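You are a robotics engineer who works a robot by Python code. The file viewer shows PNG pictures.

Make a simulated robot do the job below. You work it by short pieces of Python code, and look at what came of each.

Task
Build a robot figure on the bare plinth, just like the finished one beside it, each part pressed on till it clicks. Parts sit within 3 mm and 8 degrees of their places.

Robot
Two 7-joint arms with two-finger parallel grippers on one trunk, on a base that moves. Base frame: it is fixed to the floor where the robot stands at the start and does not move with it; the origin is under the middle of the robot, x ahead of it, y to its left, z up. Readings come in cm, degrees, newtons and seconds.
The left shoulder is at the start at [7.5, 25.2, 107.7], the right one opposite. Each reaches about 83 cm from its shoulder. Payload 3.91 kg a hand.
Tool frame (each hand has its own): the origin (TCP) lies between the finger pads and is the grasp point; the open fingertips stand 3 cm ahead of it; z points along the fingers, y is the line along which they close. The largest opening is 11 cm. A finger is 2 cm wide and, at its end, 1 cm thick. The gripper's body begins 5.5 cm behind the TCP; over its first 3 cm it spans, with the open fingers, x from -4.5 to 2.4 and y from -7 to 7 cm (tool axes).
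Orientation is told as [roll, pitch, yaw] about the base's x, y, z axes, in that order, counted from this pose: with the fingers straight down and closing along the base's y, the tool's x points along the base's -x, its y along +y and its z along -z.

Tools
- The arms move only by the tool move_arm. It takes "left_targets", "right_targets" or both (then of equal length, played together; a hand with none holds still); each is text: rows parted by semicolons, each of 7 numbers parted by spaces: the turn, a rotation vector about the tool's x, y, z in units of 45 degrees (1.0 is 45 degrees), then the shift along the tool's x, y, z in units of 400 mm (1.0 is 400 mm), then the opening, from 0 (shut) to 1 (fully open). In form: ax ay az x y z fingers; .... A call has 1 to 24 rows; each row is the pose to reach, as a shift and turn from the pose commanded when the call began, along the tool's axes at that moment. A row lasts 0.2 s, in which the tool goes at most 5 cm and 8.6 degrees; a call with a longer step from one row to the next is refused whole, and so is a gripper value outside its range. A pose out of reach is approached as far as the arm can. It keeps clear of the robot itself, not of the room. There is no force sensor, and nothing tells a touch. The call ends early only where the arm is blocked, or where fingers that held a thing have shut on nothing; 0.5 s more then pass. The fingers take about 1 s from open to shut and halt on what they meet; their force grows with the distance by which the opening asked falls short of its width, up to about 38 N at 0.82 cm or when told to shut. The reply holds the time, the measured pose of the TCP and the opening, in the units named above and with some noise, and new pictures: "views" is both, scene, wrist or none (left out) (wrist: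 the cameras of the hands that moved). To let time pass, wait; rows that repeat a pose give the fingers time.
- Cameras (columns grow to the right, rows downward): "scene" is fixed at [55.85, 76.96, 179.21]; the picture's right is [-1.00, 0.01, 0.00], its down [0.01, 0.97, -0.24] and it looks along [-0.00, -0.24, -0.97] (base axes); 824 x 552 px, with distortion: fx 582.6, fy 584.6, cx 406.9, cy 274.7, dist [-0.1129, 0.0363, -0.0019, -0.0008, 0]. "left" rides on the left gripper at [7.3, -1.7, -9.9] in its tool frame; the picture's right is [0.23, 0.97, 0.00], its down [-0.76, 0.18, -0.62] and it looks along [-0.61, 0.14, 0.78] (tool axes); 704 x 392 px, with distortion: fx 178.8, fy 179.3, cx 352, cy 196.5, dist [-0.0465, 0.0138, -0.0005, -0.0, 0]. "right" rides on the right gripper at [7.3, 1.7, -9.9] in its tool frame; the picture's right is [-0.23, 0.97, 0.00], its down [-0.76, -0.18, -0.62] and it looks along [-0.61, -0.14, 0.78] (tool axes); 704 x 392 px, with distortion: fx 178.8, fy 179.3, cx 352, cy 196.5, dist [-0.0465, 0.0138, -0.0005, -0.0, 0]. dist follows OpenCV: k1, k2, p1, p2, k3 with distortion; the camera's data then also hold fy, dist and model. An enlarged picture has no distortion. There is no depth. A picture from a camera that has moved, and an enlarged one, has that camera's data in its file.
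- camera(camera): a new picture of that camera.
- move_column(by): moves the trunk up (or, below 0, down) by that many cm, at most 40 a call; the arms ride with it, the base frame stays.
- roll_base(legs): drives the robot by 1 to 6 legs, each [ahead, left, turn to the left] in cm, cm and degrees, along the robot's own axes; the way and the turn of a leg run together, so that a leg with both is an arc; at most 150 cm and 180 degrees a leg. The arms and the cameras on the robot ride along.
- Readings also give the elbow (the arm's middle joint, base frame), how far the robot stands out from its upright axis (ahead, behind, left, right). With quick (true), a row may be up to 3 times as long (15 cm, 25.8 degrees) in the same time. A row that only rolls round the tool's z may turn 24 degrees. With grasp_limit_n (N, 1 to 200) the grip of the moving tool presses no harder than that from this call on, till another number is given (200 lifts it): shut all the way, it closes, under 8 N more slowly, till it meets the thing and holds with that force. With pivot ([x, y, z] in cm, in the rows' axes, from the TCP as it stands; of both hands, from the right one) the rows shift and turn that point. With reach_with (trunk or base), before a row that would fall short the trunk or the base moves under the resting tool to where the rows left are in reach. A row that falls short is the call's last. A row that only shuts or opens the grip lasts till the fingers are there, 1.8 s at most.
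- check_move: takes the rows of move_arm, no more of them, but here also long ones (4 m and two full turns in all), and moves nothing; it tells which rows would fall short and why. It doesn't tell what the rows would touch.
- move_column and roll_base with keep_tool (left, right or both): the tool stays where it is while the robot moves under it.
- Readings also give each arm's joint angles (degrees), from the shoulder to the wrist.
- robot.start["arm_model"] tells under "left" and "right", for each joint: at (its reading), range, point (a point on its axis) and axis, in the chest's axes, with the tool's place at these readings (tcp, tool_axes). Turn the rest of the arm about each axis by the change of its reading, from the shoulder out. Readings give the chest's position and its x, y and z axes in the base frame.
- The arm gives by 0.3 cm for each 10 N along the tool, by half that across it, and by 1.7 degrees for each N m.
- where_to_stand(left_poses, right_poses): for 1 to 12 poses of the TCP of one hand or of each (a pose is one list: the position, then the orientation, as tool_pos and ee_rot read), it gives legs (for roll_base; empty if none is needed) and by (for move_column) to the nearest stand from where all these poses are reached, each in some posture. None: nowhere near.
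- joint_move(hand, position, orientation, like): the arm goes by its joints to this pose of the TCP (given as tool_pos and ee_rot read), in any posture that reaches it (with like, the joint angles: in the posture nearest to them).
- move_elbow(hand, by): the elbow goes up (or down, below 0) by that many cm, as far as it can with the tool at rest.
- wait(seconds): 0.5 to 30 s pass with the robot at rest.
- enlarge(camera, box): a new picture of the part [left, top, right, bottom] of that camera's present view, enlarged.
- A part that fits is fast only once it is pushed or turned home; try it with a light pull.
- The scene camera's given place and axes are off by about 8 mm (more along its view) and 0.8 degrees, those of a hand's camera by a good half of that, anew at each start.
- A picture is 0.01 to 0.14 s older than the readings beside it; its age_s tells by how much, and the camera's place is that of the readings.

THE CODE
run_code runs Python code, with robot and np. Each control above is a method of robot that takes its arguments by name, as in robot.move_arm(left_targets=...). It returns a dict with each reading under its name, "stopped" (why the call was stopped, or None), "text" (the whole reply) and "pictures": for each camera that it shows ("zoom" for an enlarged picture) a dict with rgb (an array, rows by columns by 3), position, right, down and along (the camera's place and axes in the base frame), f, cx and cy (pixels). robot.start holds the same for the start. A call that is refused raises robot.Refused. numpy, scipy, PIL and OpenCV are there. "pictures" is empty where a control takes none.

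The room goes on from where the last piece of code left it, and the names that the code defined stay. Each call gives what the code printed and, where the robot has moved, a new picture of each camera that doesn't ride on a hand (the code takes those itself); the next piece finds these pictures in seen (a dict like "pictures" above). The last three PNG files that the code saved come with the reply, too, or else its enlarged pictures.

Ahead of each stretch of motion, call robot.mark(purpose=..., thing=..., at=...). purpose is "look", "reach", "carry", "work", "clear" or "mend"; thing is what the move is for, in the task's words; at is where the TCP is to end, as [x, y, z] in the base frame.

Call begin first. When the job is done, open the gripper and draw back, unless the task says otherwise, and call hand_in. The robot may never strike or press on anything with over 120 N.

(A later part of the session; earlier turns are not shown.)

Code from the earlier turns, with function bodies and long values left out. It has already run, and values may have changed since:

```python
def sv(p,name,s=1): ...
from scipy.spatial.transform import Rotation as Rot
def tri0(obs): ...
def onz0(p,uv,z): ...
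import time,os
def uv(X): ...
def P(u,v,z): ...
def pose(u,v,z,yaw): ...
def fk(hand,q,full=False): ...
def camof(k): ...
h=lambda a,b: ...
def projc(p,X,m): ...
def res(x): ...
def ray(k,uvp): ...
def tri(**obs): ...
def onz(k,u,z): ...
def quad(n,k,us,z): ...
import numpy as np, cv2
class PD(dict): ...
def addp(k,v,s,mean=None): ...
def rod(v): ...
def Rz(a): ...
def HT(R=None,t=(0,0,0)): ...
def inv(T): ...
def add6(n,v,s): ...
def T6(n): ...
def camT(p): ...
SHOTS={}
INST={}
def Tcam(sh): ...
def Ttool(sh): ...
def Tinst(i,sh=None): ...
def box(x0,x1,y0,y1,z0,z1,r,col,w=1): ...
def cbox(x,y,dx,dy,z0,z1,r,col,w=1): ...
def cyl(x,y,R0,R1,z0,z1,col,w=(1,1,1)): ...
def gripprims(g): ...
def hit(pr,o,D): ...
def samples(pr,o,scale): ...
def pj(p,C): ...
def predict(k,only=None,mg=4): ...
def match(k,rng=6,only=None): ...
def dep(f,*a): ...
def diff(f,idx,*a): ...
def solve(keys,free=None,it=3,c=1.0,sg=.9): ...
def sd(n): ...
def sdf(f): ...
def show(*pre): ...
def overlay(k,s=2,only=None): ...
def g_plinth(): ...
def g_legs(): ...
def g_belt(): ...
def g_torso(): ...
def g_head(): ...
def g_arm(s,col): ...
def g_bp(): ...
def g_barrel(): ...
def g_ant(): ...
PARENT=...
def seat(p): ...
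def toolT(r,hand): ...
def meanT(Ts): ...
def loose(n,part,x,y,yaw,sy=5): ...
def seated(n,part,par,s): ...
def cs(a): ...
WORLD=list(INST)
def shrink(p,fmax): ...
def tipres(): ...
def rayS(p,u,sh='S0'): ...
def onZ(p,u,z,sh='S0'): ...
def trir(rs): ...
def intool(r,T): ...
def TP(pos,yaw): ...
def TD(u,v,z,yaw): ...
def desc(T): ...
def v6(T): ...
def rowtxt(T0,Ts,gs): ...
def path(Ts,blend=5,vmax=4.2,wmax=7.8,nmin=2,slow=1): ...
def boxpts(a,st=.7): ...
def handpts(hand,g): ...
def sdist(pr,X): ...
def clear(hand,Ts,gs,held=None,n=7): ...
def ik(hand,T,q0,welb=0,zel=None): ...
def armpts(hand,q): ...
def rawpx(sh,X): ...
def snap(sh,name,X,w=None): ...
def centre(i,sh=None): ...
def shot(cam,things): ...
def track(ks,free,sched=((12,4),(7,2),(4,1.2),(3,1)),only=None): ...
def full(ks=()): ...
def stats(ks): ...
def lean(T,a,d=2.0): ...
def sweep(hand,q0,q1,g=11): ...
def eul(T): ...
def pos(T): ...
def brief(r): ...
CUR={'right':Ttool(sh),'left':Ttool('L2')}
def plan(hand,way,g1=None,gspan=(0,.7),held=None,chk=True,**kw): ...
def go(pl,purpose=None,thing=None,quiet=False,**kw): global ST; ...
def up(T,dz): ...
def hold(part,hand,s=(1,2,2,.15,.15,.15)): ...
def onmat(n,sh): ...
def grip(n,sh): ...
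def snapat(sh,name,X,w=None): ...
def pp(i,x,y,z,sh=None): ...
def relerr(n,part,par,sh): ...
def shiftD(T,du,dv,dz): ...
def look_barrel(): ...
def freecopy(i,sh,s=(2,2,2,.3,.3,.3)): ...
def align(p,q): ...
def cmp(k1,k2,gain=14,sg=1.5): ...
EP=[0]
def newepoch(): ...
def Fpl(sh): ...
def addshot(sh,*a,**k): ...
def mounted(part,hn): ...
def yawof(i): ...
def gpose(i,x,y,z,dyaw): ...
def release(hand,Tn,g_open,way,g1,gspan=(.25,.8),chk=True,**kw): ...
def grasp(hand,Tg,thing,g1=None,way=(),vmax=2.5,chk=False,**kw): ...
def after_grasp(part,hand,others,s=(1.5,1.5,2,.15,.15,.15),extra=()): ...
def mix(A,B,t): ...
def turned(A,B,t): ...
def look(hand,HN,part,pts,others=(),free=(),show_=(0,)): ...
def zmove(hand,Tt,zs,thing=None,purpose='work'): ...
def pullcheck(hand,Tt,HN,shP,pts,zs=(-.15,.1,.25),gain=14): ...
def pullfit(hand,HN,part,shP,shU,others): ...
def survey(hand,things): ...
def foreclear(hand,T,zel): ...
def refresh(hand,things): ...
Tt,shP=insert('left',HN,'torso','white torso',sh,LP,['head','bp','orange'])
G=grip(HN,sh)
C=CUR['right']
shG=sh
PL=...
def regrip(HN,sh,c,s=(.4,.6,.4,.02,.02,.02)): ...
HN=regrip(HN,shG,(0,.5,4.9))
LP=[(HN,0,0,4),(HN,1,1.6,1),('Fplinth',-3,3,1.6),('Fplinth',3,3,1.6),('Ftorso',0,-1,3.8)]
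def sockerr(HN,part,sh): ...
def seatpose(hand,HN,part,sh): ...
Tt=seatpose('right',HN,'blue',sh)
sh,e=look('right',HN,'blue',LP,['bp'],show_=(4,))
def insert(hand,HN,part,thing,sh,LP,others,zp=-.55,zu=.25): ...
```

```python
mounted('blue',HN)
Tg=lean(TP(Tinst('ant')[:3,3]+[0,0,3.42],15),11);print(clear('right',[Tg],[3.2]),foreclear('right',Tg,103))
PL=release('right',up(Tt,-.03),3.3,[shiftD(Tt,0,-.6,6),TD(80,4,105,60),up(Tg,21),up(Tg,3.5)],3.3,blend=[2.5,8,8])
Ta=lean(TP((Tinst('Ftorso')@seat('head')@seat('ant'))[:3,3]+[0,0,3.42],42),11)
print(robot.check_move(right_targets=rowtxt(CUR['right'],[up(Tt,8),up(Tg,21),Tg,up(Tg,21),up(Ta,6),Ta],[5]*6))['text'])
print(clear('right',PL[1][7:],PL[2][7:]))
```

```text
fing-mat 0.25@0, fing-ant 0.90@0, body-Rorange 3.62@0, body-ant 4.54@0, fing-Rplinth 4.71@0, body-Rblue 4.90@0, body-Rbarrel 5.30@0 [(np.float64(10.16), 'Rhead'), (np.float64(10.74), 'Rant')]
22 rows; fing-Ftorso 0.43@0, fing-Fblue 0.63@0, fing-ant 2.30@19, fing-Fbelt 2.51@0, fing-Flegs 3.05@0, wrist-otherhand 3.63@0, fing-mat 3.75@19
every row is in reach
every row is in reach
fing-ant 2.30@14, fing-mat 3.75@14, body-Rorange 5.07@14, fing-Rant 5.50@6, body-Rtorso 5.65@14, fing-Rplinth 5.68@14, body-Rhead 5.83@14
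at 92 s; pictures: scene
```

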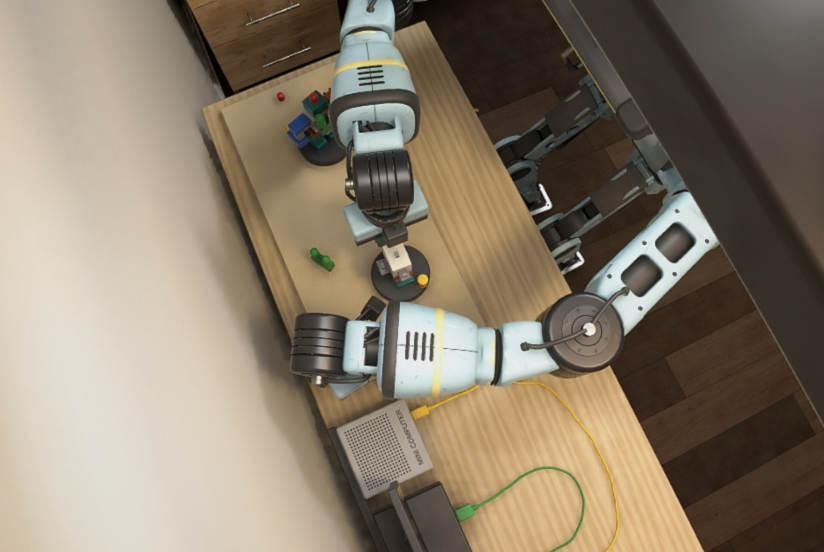

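```python
go(PL,'clear','blue arm')
sh=survey('right',['ant','Rplinth','Rlegs']);sv(SHOTS[sh]['raw'],'r.png',2);os.rename('a.png','s.png');os.remove('b.png')
sh=refresh('left',['orange','head','bp'])
Tg=gpose('orange',0,-.5,4.25,90)
grasp('left',Tg,'orange arm')
HN,sh=after_grasp('orange','left',['head','bp'],extra=[(1,-1.6,1),(0,0,5)]);os.remove('c.png');shG=sh
G=grip(HN,sh);Tt=Tinst('Ftorso')@seat('orange')@inv(G);print(desc(Tt))
C=CUR['left']
PL=plan('left',[shiftD(C,-1,0,6),turned(shiftD(Tt,2,3.5,5),C,.12),shiftD(Tt,0,.8,3),shiftD(Tt,0,.15,1.2)],held=('orange',G),blend=[3,2,1],vmax=3)
```

```text
t 97.2 stopped None trunk [-34.1, 17.3]
  left [87.48 35.21 90.26 -0.1   0.   10.6 ] gap 3.88 [122.9, 23.8, -89.4, 52.1, 90.5, -91.8, 36.7] elbow z 108.35
  right [ 80.33 -18.22  85.6    0.2  -11.    14.7 ] gap 3.28 [117.2, 51.4, -89.5, 95.3, 81.4, -77.8, 32.1] elbow z 106.14
["right joints allow a turn about the tool's z of: [140.0, -200.0]"]
  meas-cmd [ 0.05  0.16 -0.35  0.2  -0.   -0.3 ] gap 3.28 t 97.2
(20300, 0.328)
R28_ant ant:20/0.12
R28_Rplinth Rbarrel:34/0.33 Rlegs:35/0.89 Rplinth:2/1.09
R28_Rlegs Rbelt:15/0.86 Rlegs:26/0.75 Rplinth:1/0.08 Rtorso:3/1.65
S5_Fplinth Fbarrel:24/0.16 Fbelt:5/0.70 Fblue:25/0.55 Flegs:27/0.34 Fplinth:83/0.20 Ftorso:110/0.22
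e5.x=57.652(0.012) e5.y=50.397(0.011) e5.a=203.536(0.196)
p.Fblue.rx=0.047(0.365) p.Fblue.ry=-0.080(0.311) p.Fblue.rz=-0.231(0.698) p.Fblue.x=-0.004(0.021) p.Fblue.y=-0.000(0.026) p.Fblue.z=-0.001(0.030)
fit-cmd [-0.085  0.056 -0.303  0.255 -0.083 -0.252]
(20444, 0.328)
L15_orange orange:58/0.26
L15_head head:32/0.34
L15_bp bp:54/0.61
fit-cmd [ 0.029 -0.011 -0.003 -0.041 -0.005 -0.136]
t 98.9 stopped None trunk [-34.1, 17.3]
  left [87.39 35.27 86.4  -0.1   0.   10.6 ] gap 1.9 [119.2, 24.0, -89.4, 52.6, 88.7, -88.6, 37.0] elbow z 106.44
  right [ 80.36 -18.2   85.61   0.3  -11.1   14.8 ] gap 3.28 [117.2, 51.4, -89.5, 95.2, 81.5, -77.8, 32.1] elbow z 106.14
["left joints allow a turn about the tool's z of: [210.0, -130.0]"]
  meas-cmd [ 0.04 -0.01  0.08 -0.1   0.   -0.14] gap 1.9 t 98.9
(138, 0.413)
(20579, 0.328)
L16_Horange Horange:37/0.36
L16_head head:31/0.40
L16_x0 Horange:49/0.44
L16_x1 Horange:18/0.28
p.Horange.rx=0.094(0.115) p.Horange.ry=-0.316(0.098) p.Horange.rz=0.247(0.236) p.Horange.x=0.028(0.013) p.Horange.y=-0.017(0.018) p.Horange.z=-0.009(0.050)
matz=79.076(0.047)
fit-cmd [ 0.03  -0.012  0.03  -0.065  0.11  -0.179]
moved by [ 0.05  -0.005  0.016 -0.017 -0.381  0.077]
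[[-0.004 -1.     0.002 -0.483]
 [-1.     0.004  0.006 -0.028]
 [-0.006 -0.002 -1.     7.259]
 [ 0.     0.     0.     1.   ]]
[ 73.274  27.152  93.343   0.612   0.068 -90.492]
18 rows; part-Ftorso 0.35@17, part-mat 0.57@0, fing-Ftorso 0.61@17, part-Fbelt 1.35@17, body-wall 1.40@0, wrist-wall 1.46@0, part-Flegs 1.84@17
every row is in reach
at 99 s; pictures: scene, s.png, r.png, a.png
```

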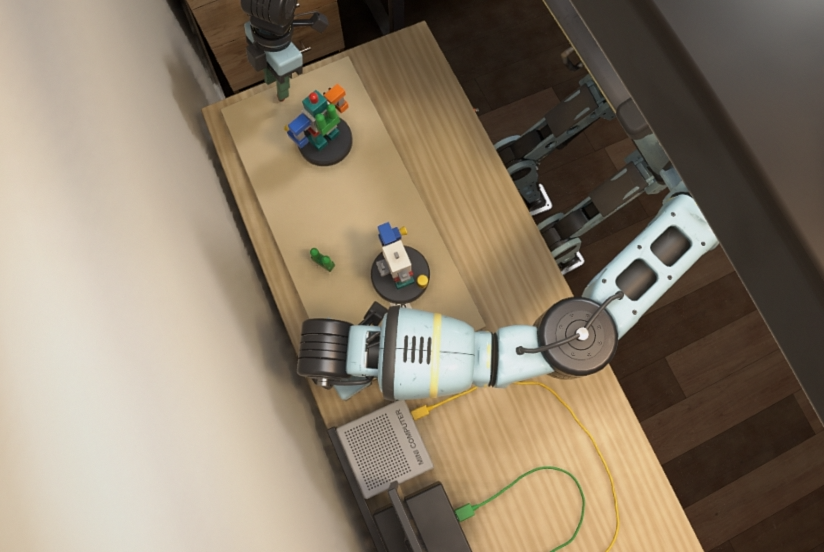

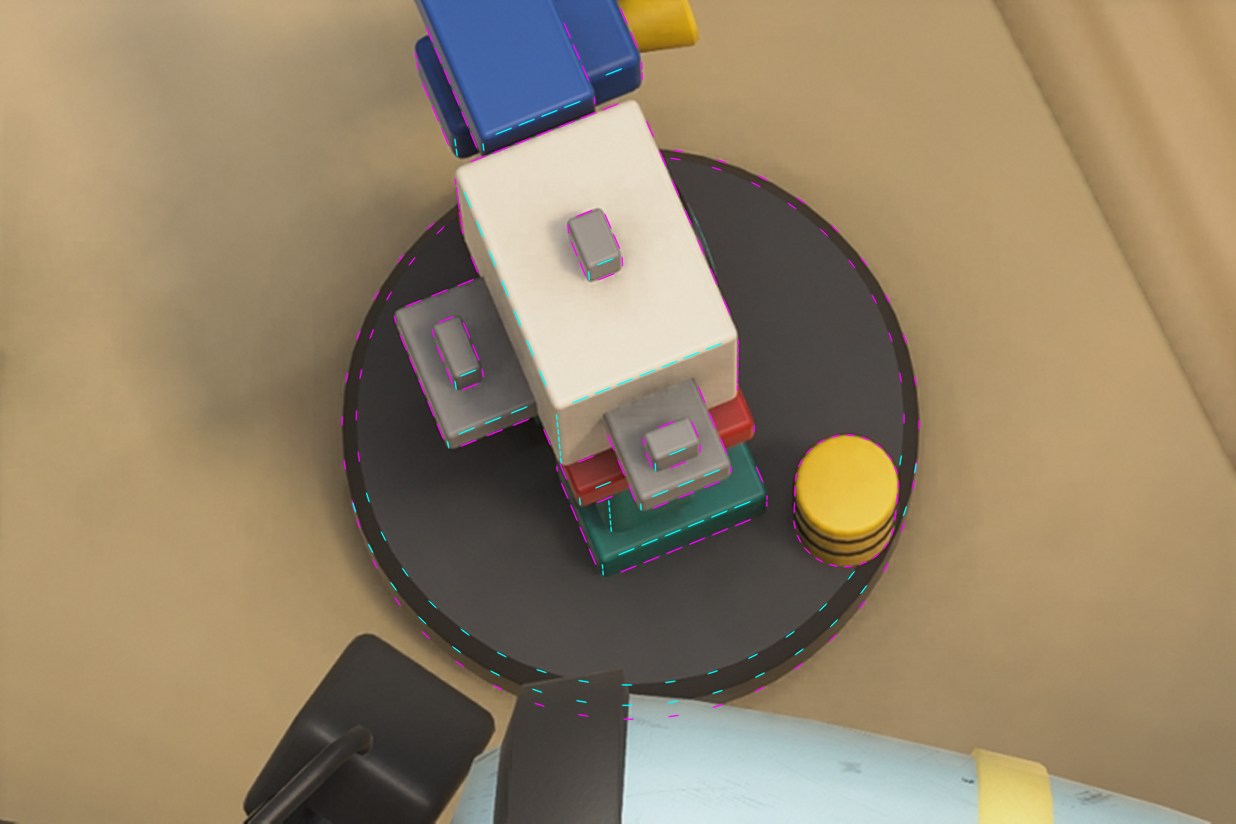

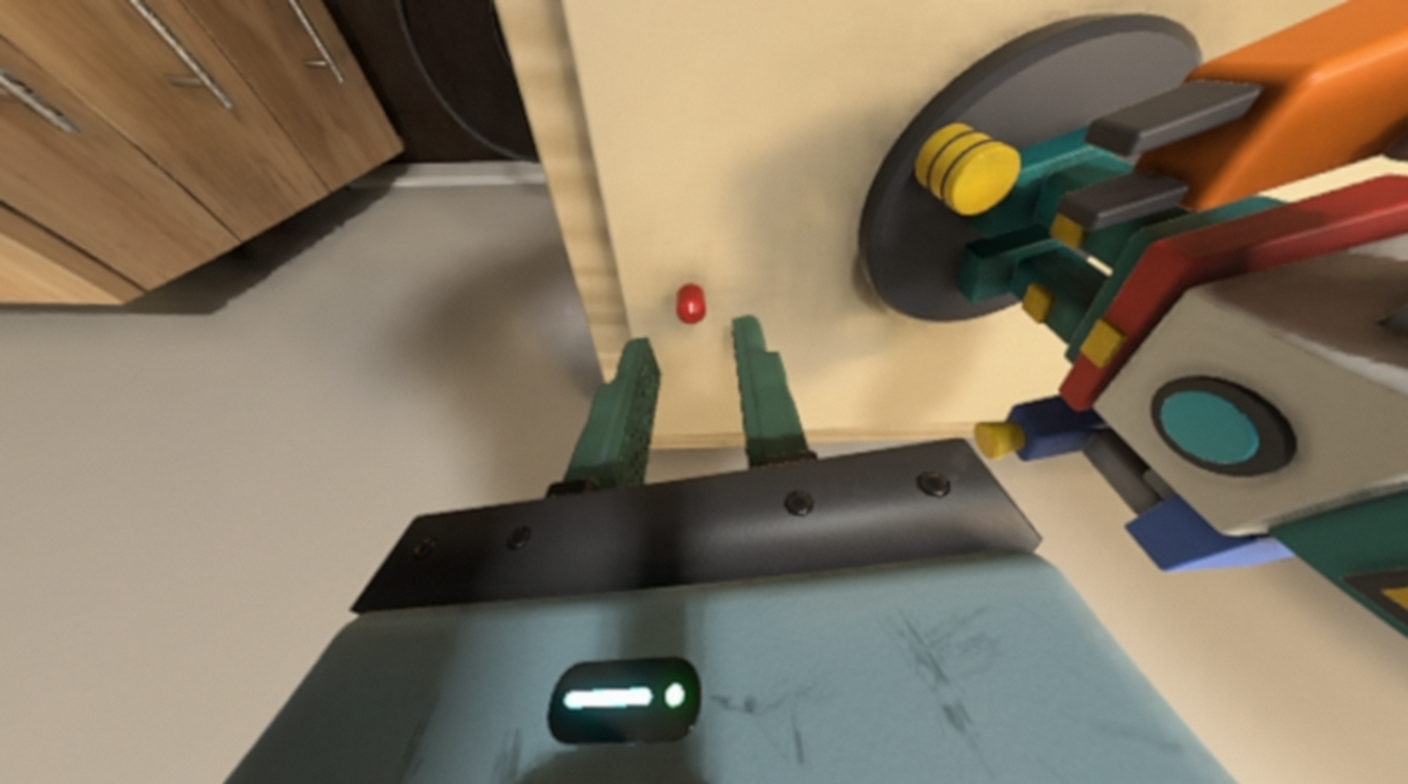

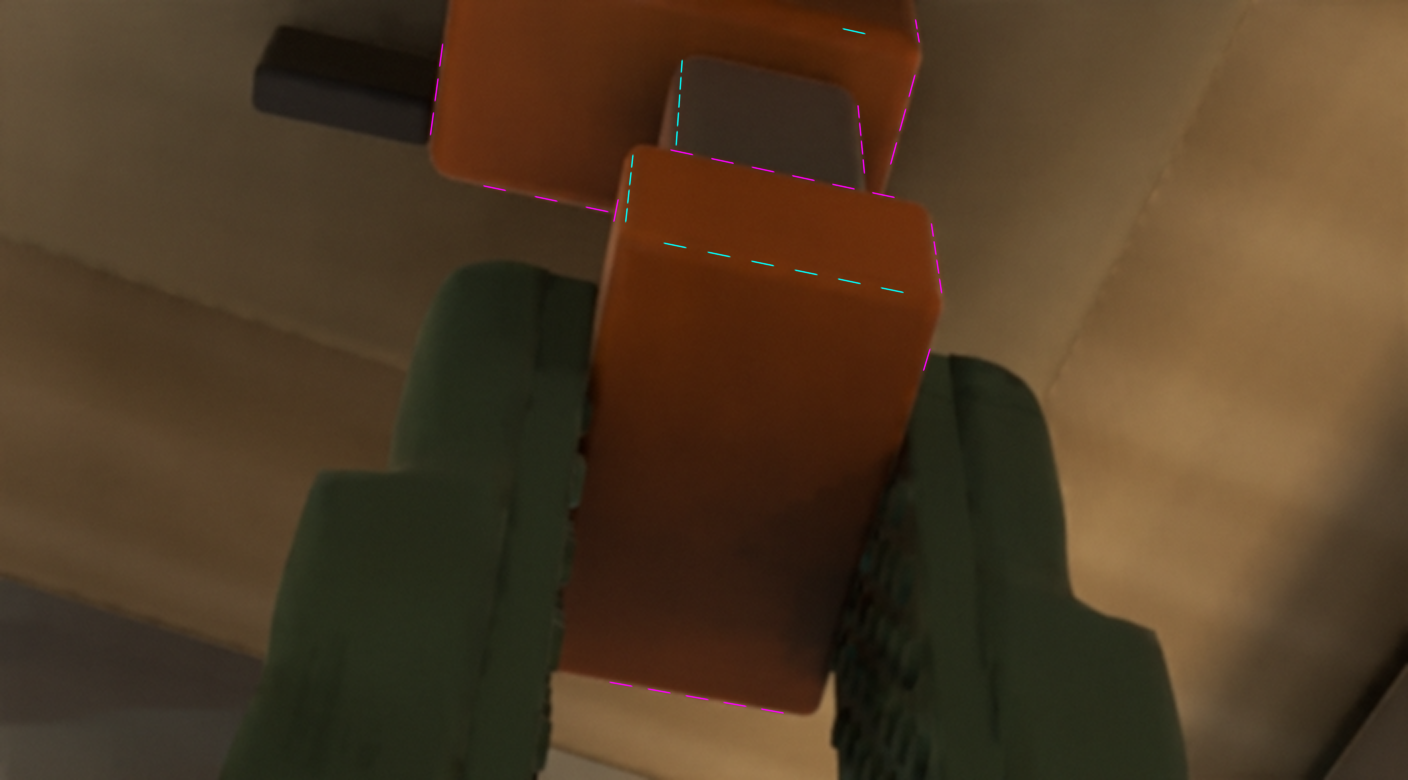

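```python
go(PL,'carry','orange arm')
HN=regrip(HN,shG,(0,-.5,4.9))
LP=[(HN,0,0,4),(HN,1,-1.6,1),('Fplinth',-3,-3,1.6),('Fplinth',3,-3,1.6),('Ftorso',0,1,3.8)]
sh,e=look('left',HN,'orange',LP,['head','bp'],free=['p.'+HN],show_=(0,1));show('p.'+HN);sockerr(HN,'orange',sh)
```

```text
t 103.0 stopped None trunk [-34.1, 17.3]
  left [ 73.17  27.33  94.6    0.6    0.1  -90.4 ] gap 1.9 [124.6, 35.7, -84.7, 98.2, 93.2, -96.6, -29.9] elbow z 109.76
  right [ 80.36 -18.2   85.62   0.3  -11.1   14.8 ] gap 3.28 [116.7, 51.3, -89.7, 95.0, 81.3, -77.4, 32.0] elbow z 105.88
["left joints allow a turn about the tool's z of: [140.0, -200.0]"]
  meas-cmd [-0.11  0.03  0.06 -0.01  0.03  0.09] gap 1.9 t 103.0
(21068, 0.324)
L17_x0 Fplinth:18/0.23 Ftorso:5/0.22 Horange_:29/0.42
L17_x1 Fbarrel:10/0.13 Fplinth:59/0.20 Horange_:48/0.23
L17_x2 Fbarrel:10/0.18 Fplinth:48/0.23 Horange_:53/0.23
L17_x3 Fbarrel:10/0.19 Fplinth:55/0.23 Horange_:50/0.29
L17_x4 Ftorso:15/0.26 Horange_:5/0.04
L17_head head:64/0.25
L17_bp Ftorso:6/0.19 Horange_:4/0.05
fit-cmd [-0.144 -0.052  0.097  0.024 -0.018  0.11 ]
part-seat (u,v,z,ru,rv,rz) [-0.138  0.107  1.309  0.038 -0.108 -0.042] sd [0.012 0.017 0.021 0.167 0.119 0.175]
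p.Horange_.rx=-0.101(0.111) p.Horange_.ry=0.009(0.104) p.Horange_.rz=-0.139(0.220) p.Horange_.x=-0.004(0.007) p.Horange_.y=-0.008(0.007) p.Horange_.z=0.008(0.013)
socket err (array([-0.146,  0.105,  1.309]), array([0.009, 0.015, 0.021]))
at 103 s; pictures: scene, a.png, b.png
```

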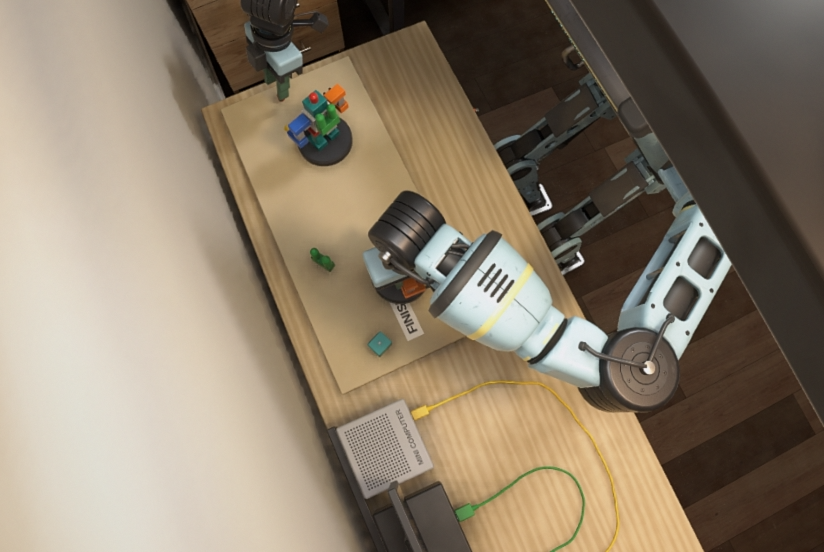

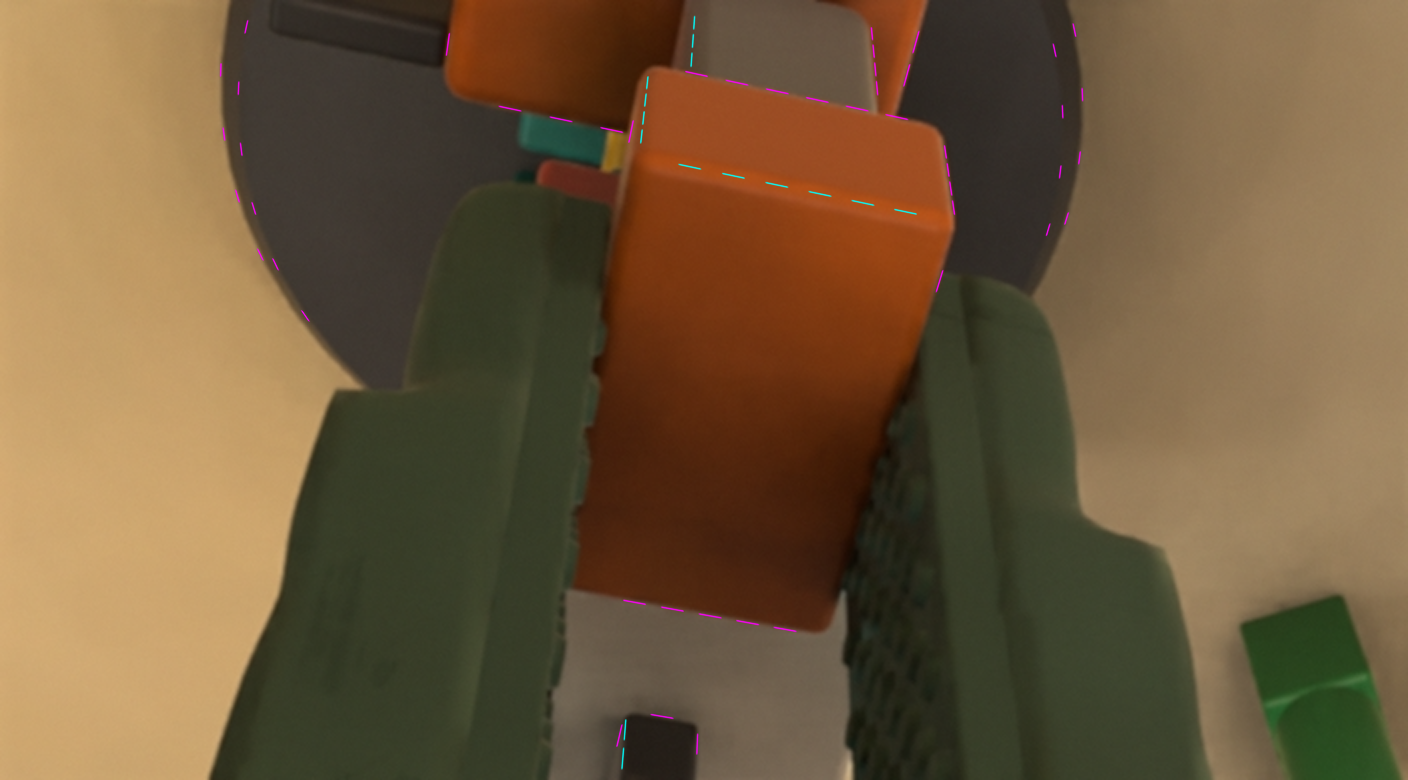

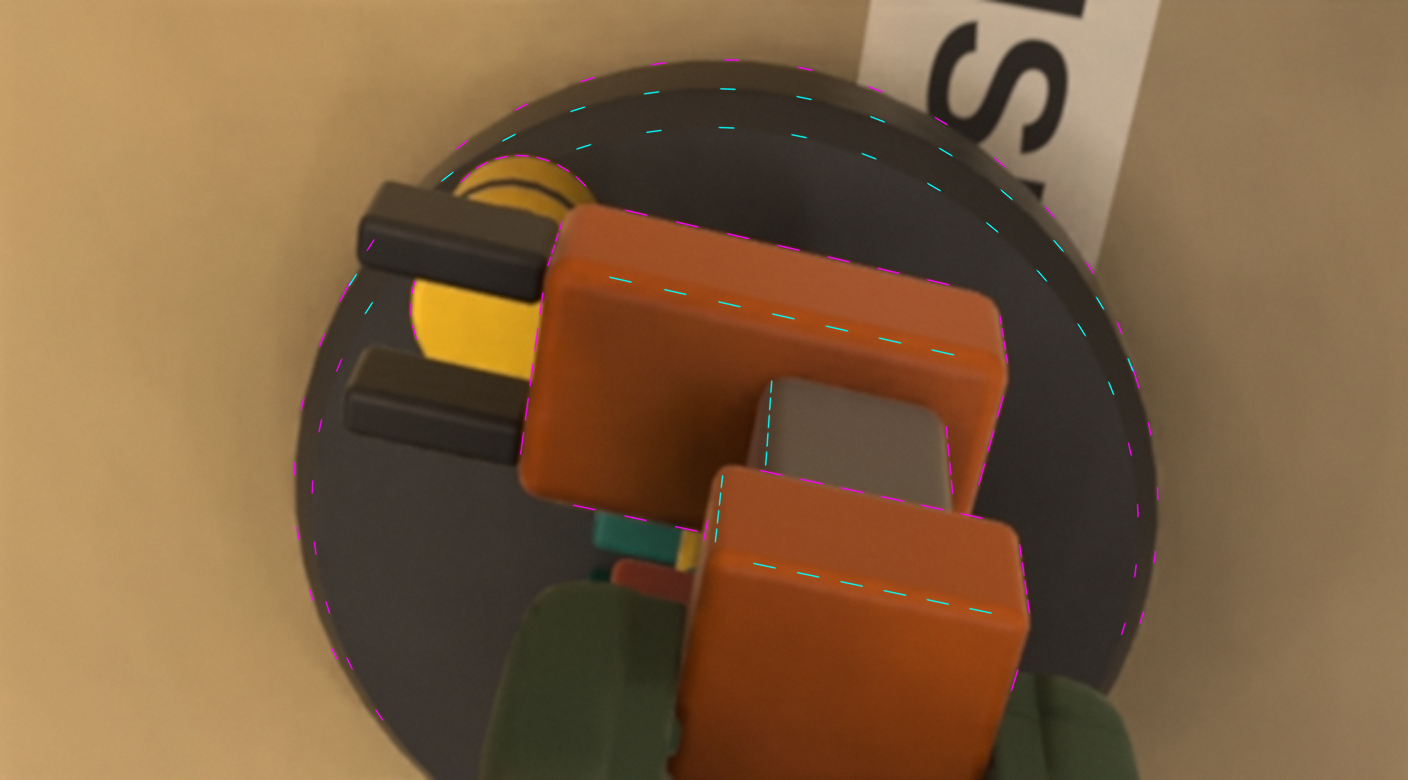

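```python
def insert(hand,HN,part,thing,sh,LP,others,zp=-.55,zu=.25):
    Tt=seatpose(hand,HN,part,sh);z0=CUR[hand][2,3]-Tt[2,3]
    z=zmove(hand,Tt,(z0-.06,(z0+.75)/2,.78,.53,.28),thing)
    ok=z<.58
    if ok: z=zmove(hand,Tt,(.0,zp/2,zp),thing)
    shP,e=look(hand,HN,part,LP,others,show_=());sv(overlay(shP+'_x0'),'p.png')
    if ok and abs(e[2])<.1:
        shU=pullcheck(hand,Tt,HN,shP,LP,zs=(-.15,zu/2,zu))
        try: pullfit(hand,HN,part,shP,shU,others)
        except Exception as ex: print('pullfit',repr(ex))
        for f_ in ('b.png','c.png'):
            if os.path.exists(f_): os.remove(f_)
    return Tt,shP
Tt,shP=insert('left',HN,'orange','orange arm',sh,LP,['head','bp'],zp=-.55,zu=.25)
```

```text
meas-cmd [ 0.05 -0.03 -0.    0.03  0.07  0.05] gap 1.9 t 104.2
  cmd 0.28 -> at 0.28
  meas-cmd [-0.04  0.13  0.59 -0.17 -0.13  0.05] gap 1.9 t 105.0
  cmd -0.55 -> at 0.04
(21537, 0.323)
L18_x0 Fplinth:18/0.12 Ftorso:2/0.66 Horange_:36/0.30
L18_x1 Fbarrel:10/0.16 Fplinth:58/0.22 Horange_:48/0.15
L18_x2 Fbarrel:10/0.20 Fplinth:41/0.27 Horange_:52/0.18
L18_x3 Fbarrel:8/0.06 Fplinth:56/0.21 Horange_:48/0.27
L18_x4 Ftorso:8/0.30 Horange_:6/0.87
L18_head head:65/0.31
L18_bp Horange_:3/0.80
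fit-cmd [ 0.017  0.05   0.591 -0.139 -0.153  0.021]
part-seat (u,v,z,ru,rv,rz) [ 0.002  0.027  0.058 -0.167  0.064 -0.018] sd [0.012 0.016 0.02  0.161 0.114 0.143]
  meas-cmd [-0.04  0.09 -0.18 -0.17  0.07  0.15] gap 1.9 t 105.8
  cmd 0.25 -> at 0.07
static (67, 0.299) hand moved [-0.004 -0.037  0.038]
figure against hand, change (rx,ry,rz,x,y,z): [ 0.094  0.007 -0.003 -0.001  0.004 -0.007] sd z 0.017 (208, 0.233)
at 106 s; pictures: scene, p.png, a.png
```

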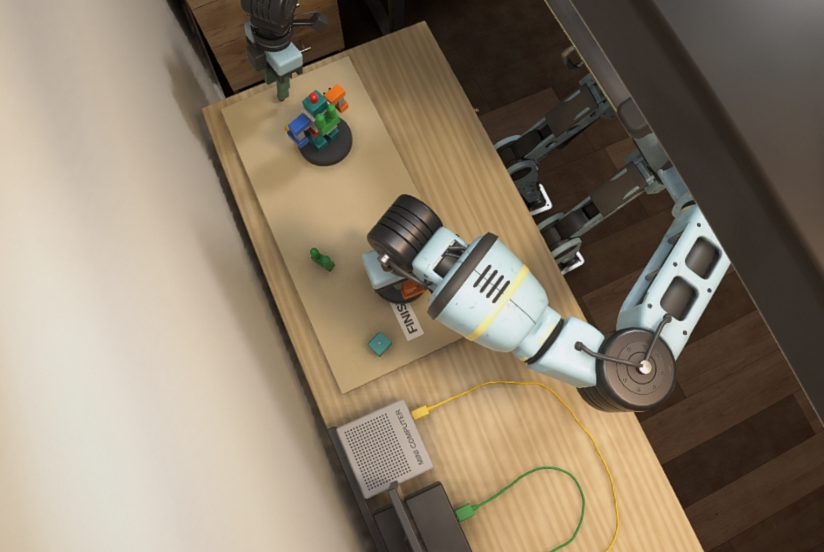

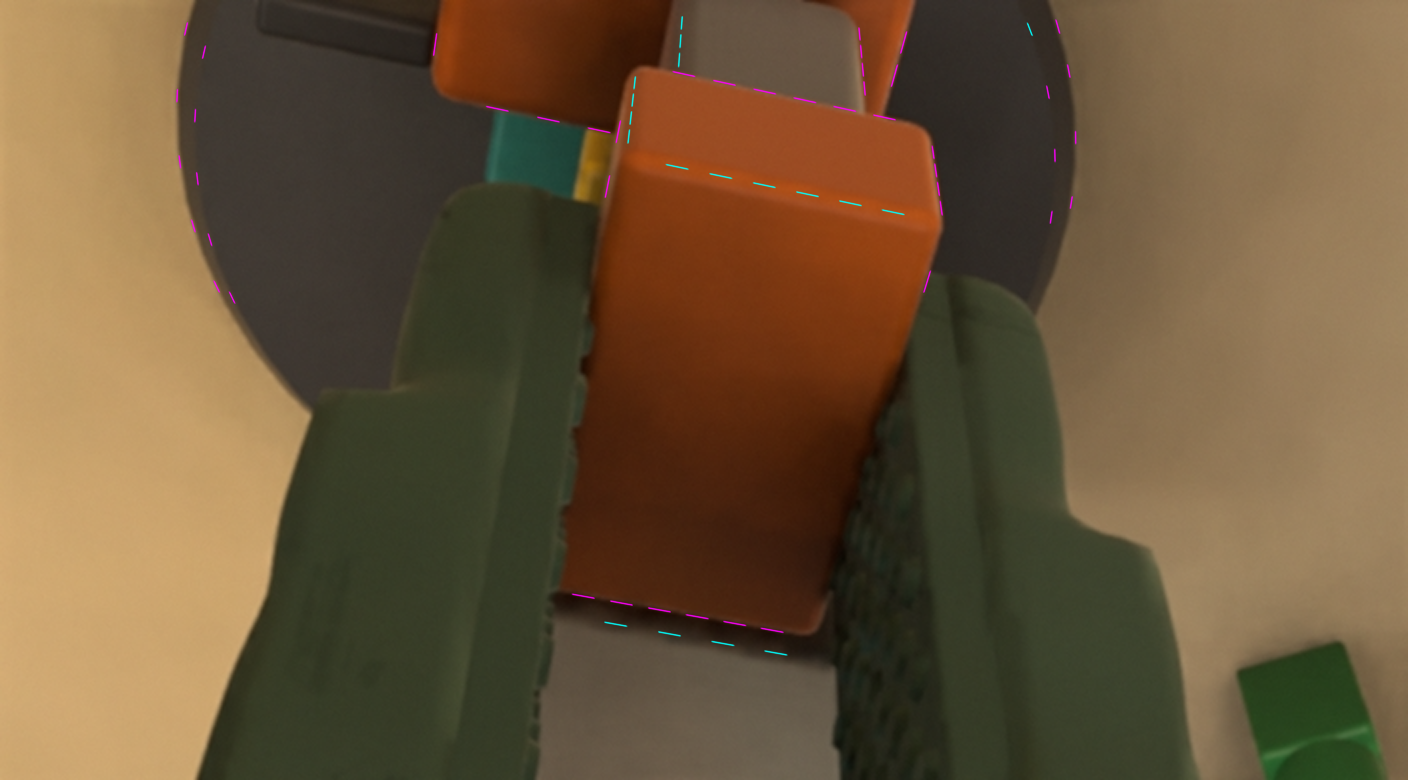

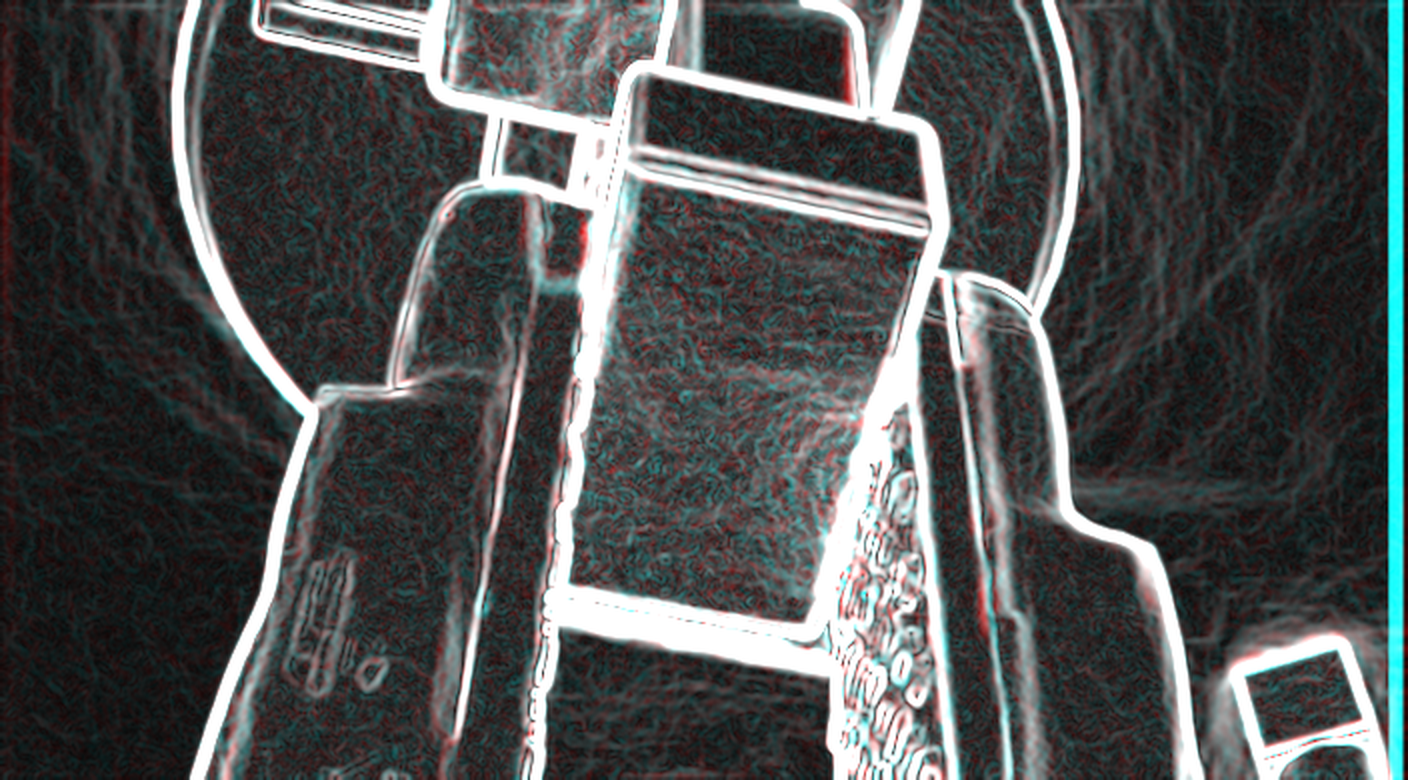

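```python
shU=pullcheck('left',Tt,HN,shP,LP,zs=(.36,.45))
pullfit('left',HN,'orange',shP,shU,['head','bp']);os.remove('b.png');os.remove('c.png')
```

```text
meas-cmd [ 0.03 -0.05 -0.02  0.03  0.37  0.05] gap 1.9 t 106.5
  cmd 0.45 -> at 0.43
static (77, 0.302) hand moved [ 0.102 -0.07   0.243]
figure against hand, change (rx,ry,rz,x,y,z): [-0.016  0.158  0.022 -0.011 -0.001 -0.01 ] sd z 0.017 (221, 0.222)
at 107 s; pictures: scene, a.png
```

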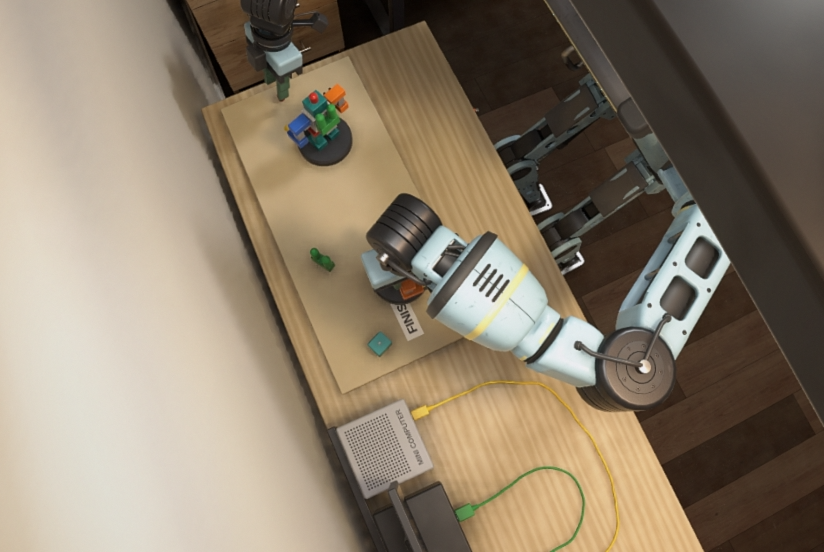

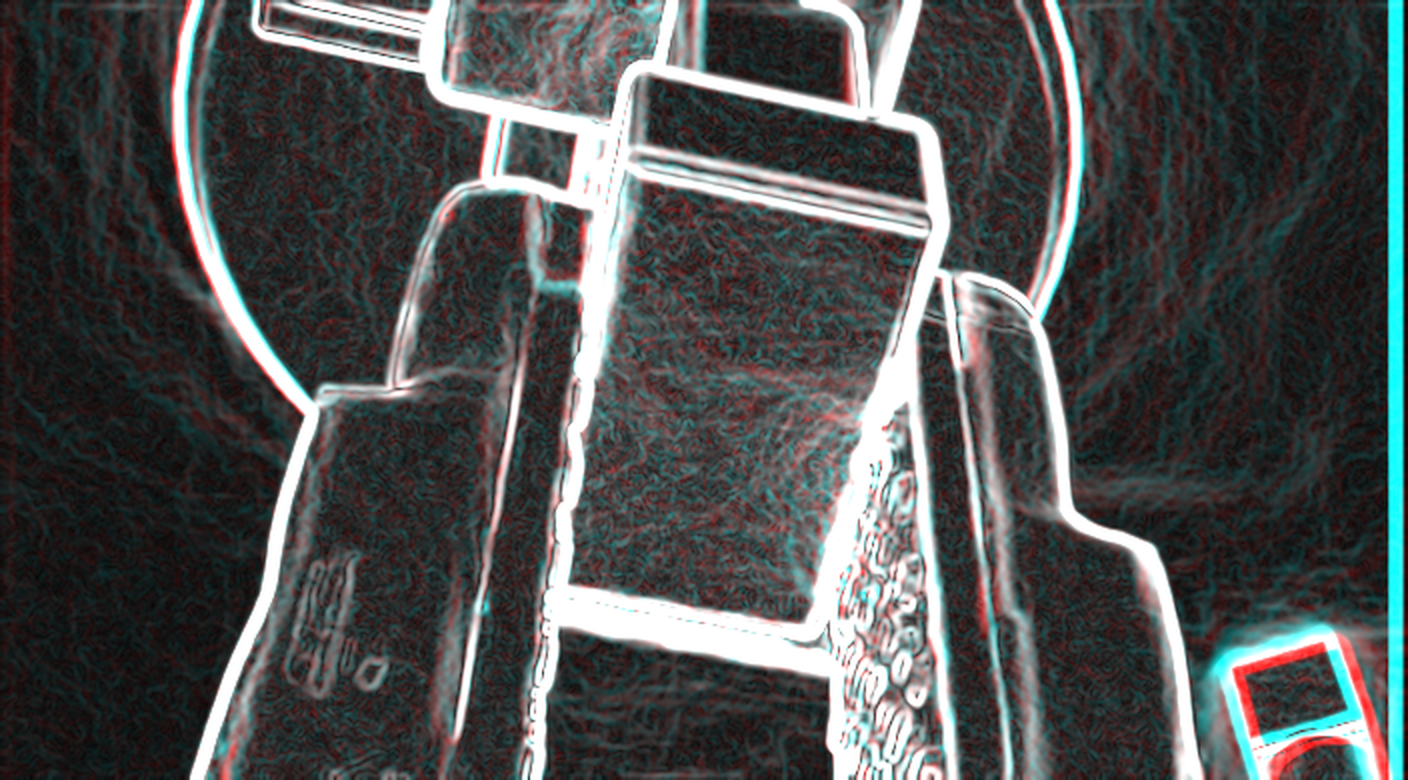

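```python
mounted('orange',HN)
Th=gpose('head',0,0,.7,0);Tb=gpose('bp',-.45,0,.9,0)
print(desc(Th),clear('left',[Th,up(Th,3)],[4.8]*2),foreclear('left',Th,104))
print(desc(Tb),clear('left',[Tb,up(Tb,3)],[5.6]*2),foreclear('left',Tb,104))
INST['Xhead']=('head',lambda sh:Tinst('Ftorso')@seat('head'),False);WORLD.append('Xhead')
print('with head on',foreclear('left',Tb,103),foreclear('left',Tb,104.5))
Tb2=Tinst('Ftorso')@seat('bp')@inv(Tinst('bp'))@Tb;print(desc(Tb2),clear('left',[Tb2,up(Tb2,3)],[4,5.4]))
WORLD.remove('Xhead')
Th2=Tinst('Ftorso')@seat('head')@inv(Tinst('head'))@Th;print(desc(Th2),clear('left',[Th2,Th2],[3.2,4.8]))
print(robot.check_move(left_targets=rowtxt(CUR['left'],[up(Tt,6),up(Th,12),Th,up(Th,15),up(Th2,4),Th2,up(Th2,6),up(Tb,16),Tb,up(Tb,13),Tb2],[5]*11))['text'])
# wall: foot of the skirting board seen by the right camera
pr_=dict(SHOTS['R28']['raw']);T=Tcam('R28');pr_.update(position=T[:3,3],right=T[:3,0],down=T[:3,1],along=T[:3,2])
print([uv(onz0(pr_,h(*u_),0)) for u_ in [(420,164),(535,162)]],[uv(onz0(pr_,h(535,184),z)) for z in (6,8,10)])
```

```text
[ 80.804  33.567  82.771   0.      0.    -66.212] fing-mat 0.70@0, fing-head 0.80@0, body-Forange 1.86@0, body-Ftorso 2.92@0, wrist-Forange 3.20@0, body-Fbelt 3.29@0, body-head 3.61@0 [(np.float64(8.09), 'Forange'), (np.float64(9.59), 'Ftorso')]
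[  84.967   16.335   82.971    0.       0.    -146.347] cam-wall 0.44@0, fing-bp 0.81@0, fing-mat 0.90@0, body-bp 1.89@0, body-Ftorso 4.05@0, body-wall 4.22@0, wrist-wall 4.48@0 [(np.float64(4.92), 'Ftorso'), (np.float64(5.56), 'Forange')]
with head on [(np.float64(2.36), 'Xhead'), (np.float64(4.47), 'Ftorso')] [(np.float64(3.06), 'Xhead'), (np.float64(5.14), 'Ftorso')]
[ 76.23   23.474  92.518  -0.005   0.247 179.737] fing-Ftorso 0.20@0, fing-Xhead 0.57@0, fing-Fblue 0.79@0, fing-Forange 0.80@0, body-Xhead 1.51@0, fing-Fbelt 1.88@0, fing-Flegs 2.48@0
[ 73.267  23.487  95.301  -0.005   0.247 179.737] fing-Forange 0.60@0, fing-Fblue 0.60@1, fing-Ftorso 0.70@0, fing-Flegs 3.89@0, fing-Fbelt 4.62@1, body-Ftorso 5.90@0, body-Forange 6.60@0
every row is in reach
[array([ 98.323, -78.538,   0.   ]), array([ 97.796, -52.403,   0.   ])] [array([100.434, -51.573,   6.   ]), array([ 99.758, -50.822,   8.   ]), array([ 99.082, -50.071,  10.   ])]
at 107 s; pictures: scene
```

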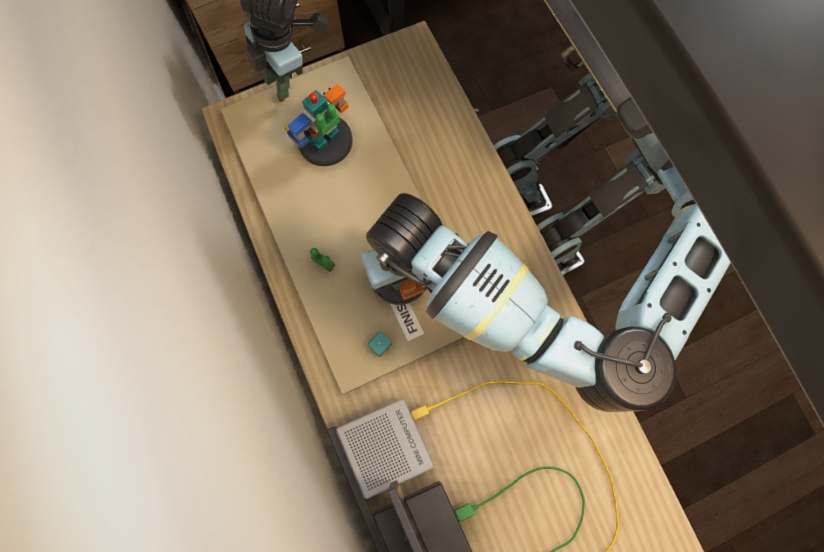

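```python
PL=release('left',up(Tt,.03),3.3,[shiftD(Tt,0,.3,4.5),up(Th,15),up(Th,3.2)],4.7,blend=[2,4],vmax=3.2)
go(PL,'clear','orange arm')
def survey(hand,things,pts=()):
    shS,ksS=shot('scene',['Fbelt']);track(ksS,['e%d.'%EP[0]])
    sh,ks=shot(hand,things);track(ks,['s.'+sh]);print(full(ks+ksS));stats(ks+ksS);show('e%d.'%EP[0],'p.'+[i for i in WORLD if i[0]=='F'][-1])
    print('fit-cmd',desc(Ttool(sh))-desc(CUR[hand]));CUR[hand]=meanT([CUR[hand],Ttool(sh),Ttool(sh)])
    sv(overlay(ksS[0],1.5),'a.png');sv(overlay(ks[0]),'b.png');return sh
sh=survey('left',['head','Fplinth','bp'])
```

```text
14 rows; fing-Ftorso 0.46@0, fing-Forange 0.64@1, fing-head 1.67@11, body-Forange 1.92@11, fing-Fbelt 2.67@0, body-Ftorso 3.15@11, fing-Flegs 3.16@0
every row is in reach
t 109.9 stopped None trunk [-34.1, 17.3]
  left [ 80.98  33.57  85.91   0.    -0.3  -66.2 ] gap 4.71 [118.2, 34.2, -89.7, 77.6, 88.0, -87.8, -25.1] elbow z 106.03
  right [ 80.35 -18.21  85.62   0.3  -11.1   14.8 ] gap 3.28 [117.0, 51.4, -89.6, 95.2, 81.4, -77.7, 32.0] elbow z 105.77
["left joints allow a turn about the tool's z of: [140.0, -190.0]"]
  meas-cmd [ 0.18 -0.   -0.06  0.   -0.3   0.01] gap 4.71 t 109.9
(21844, 0.322)
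L21_head head:53/0.29
L21_Fplinth Fbarrel:21/0.43 Flegs:42/0.41 Forange:15/0.14 Fplinth:8/0.74
S6_Fbelt Fbarrel:11/0.11 Fbelt:1/0.08 Fblue:40/0.27 Forange:25/0.10 Fplinth:34/0.15 Ftorso:57/0.19
e6.x=57.813(0.011) e6.y=50.519(0.010) e6.a=203.485(0.188)
p.Forange.rx=-0.083(0.214) p.Forange.ry=-0.061(0.167) p.Forange.rz=-0.039(0.363) p.Forange.x=0.009(0.015) p.Forange.y=0.003(0.018) p.Forange.z=0.024(0.018)
fit-cmd [ 0.165 -0.018 -0.103 -0.027 -0.305 -0.062]
at 110 s; pictures: scene, a.png, b.png
```

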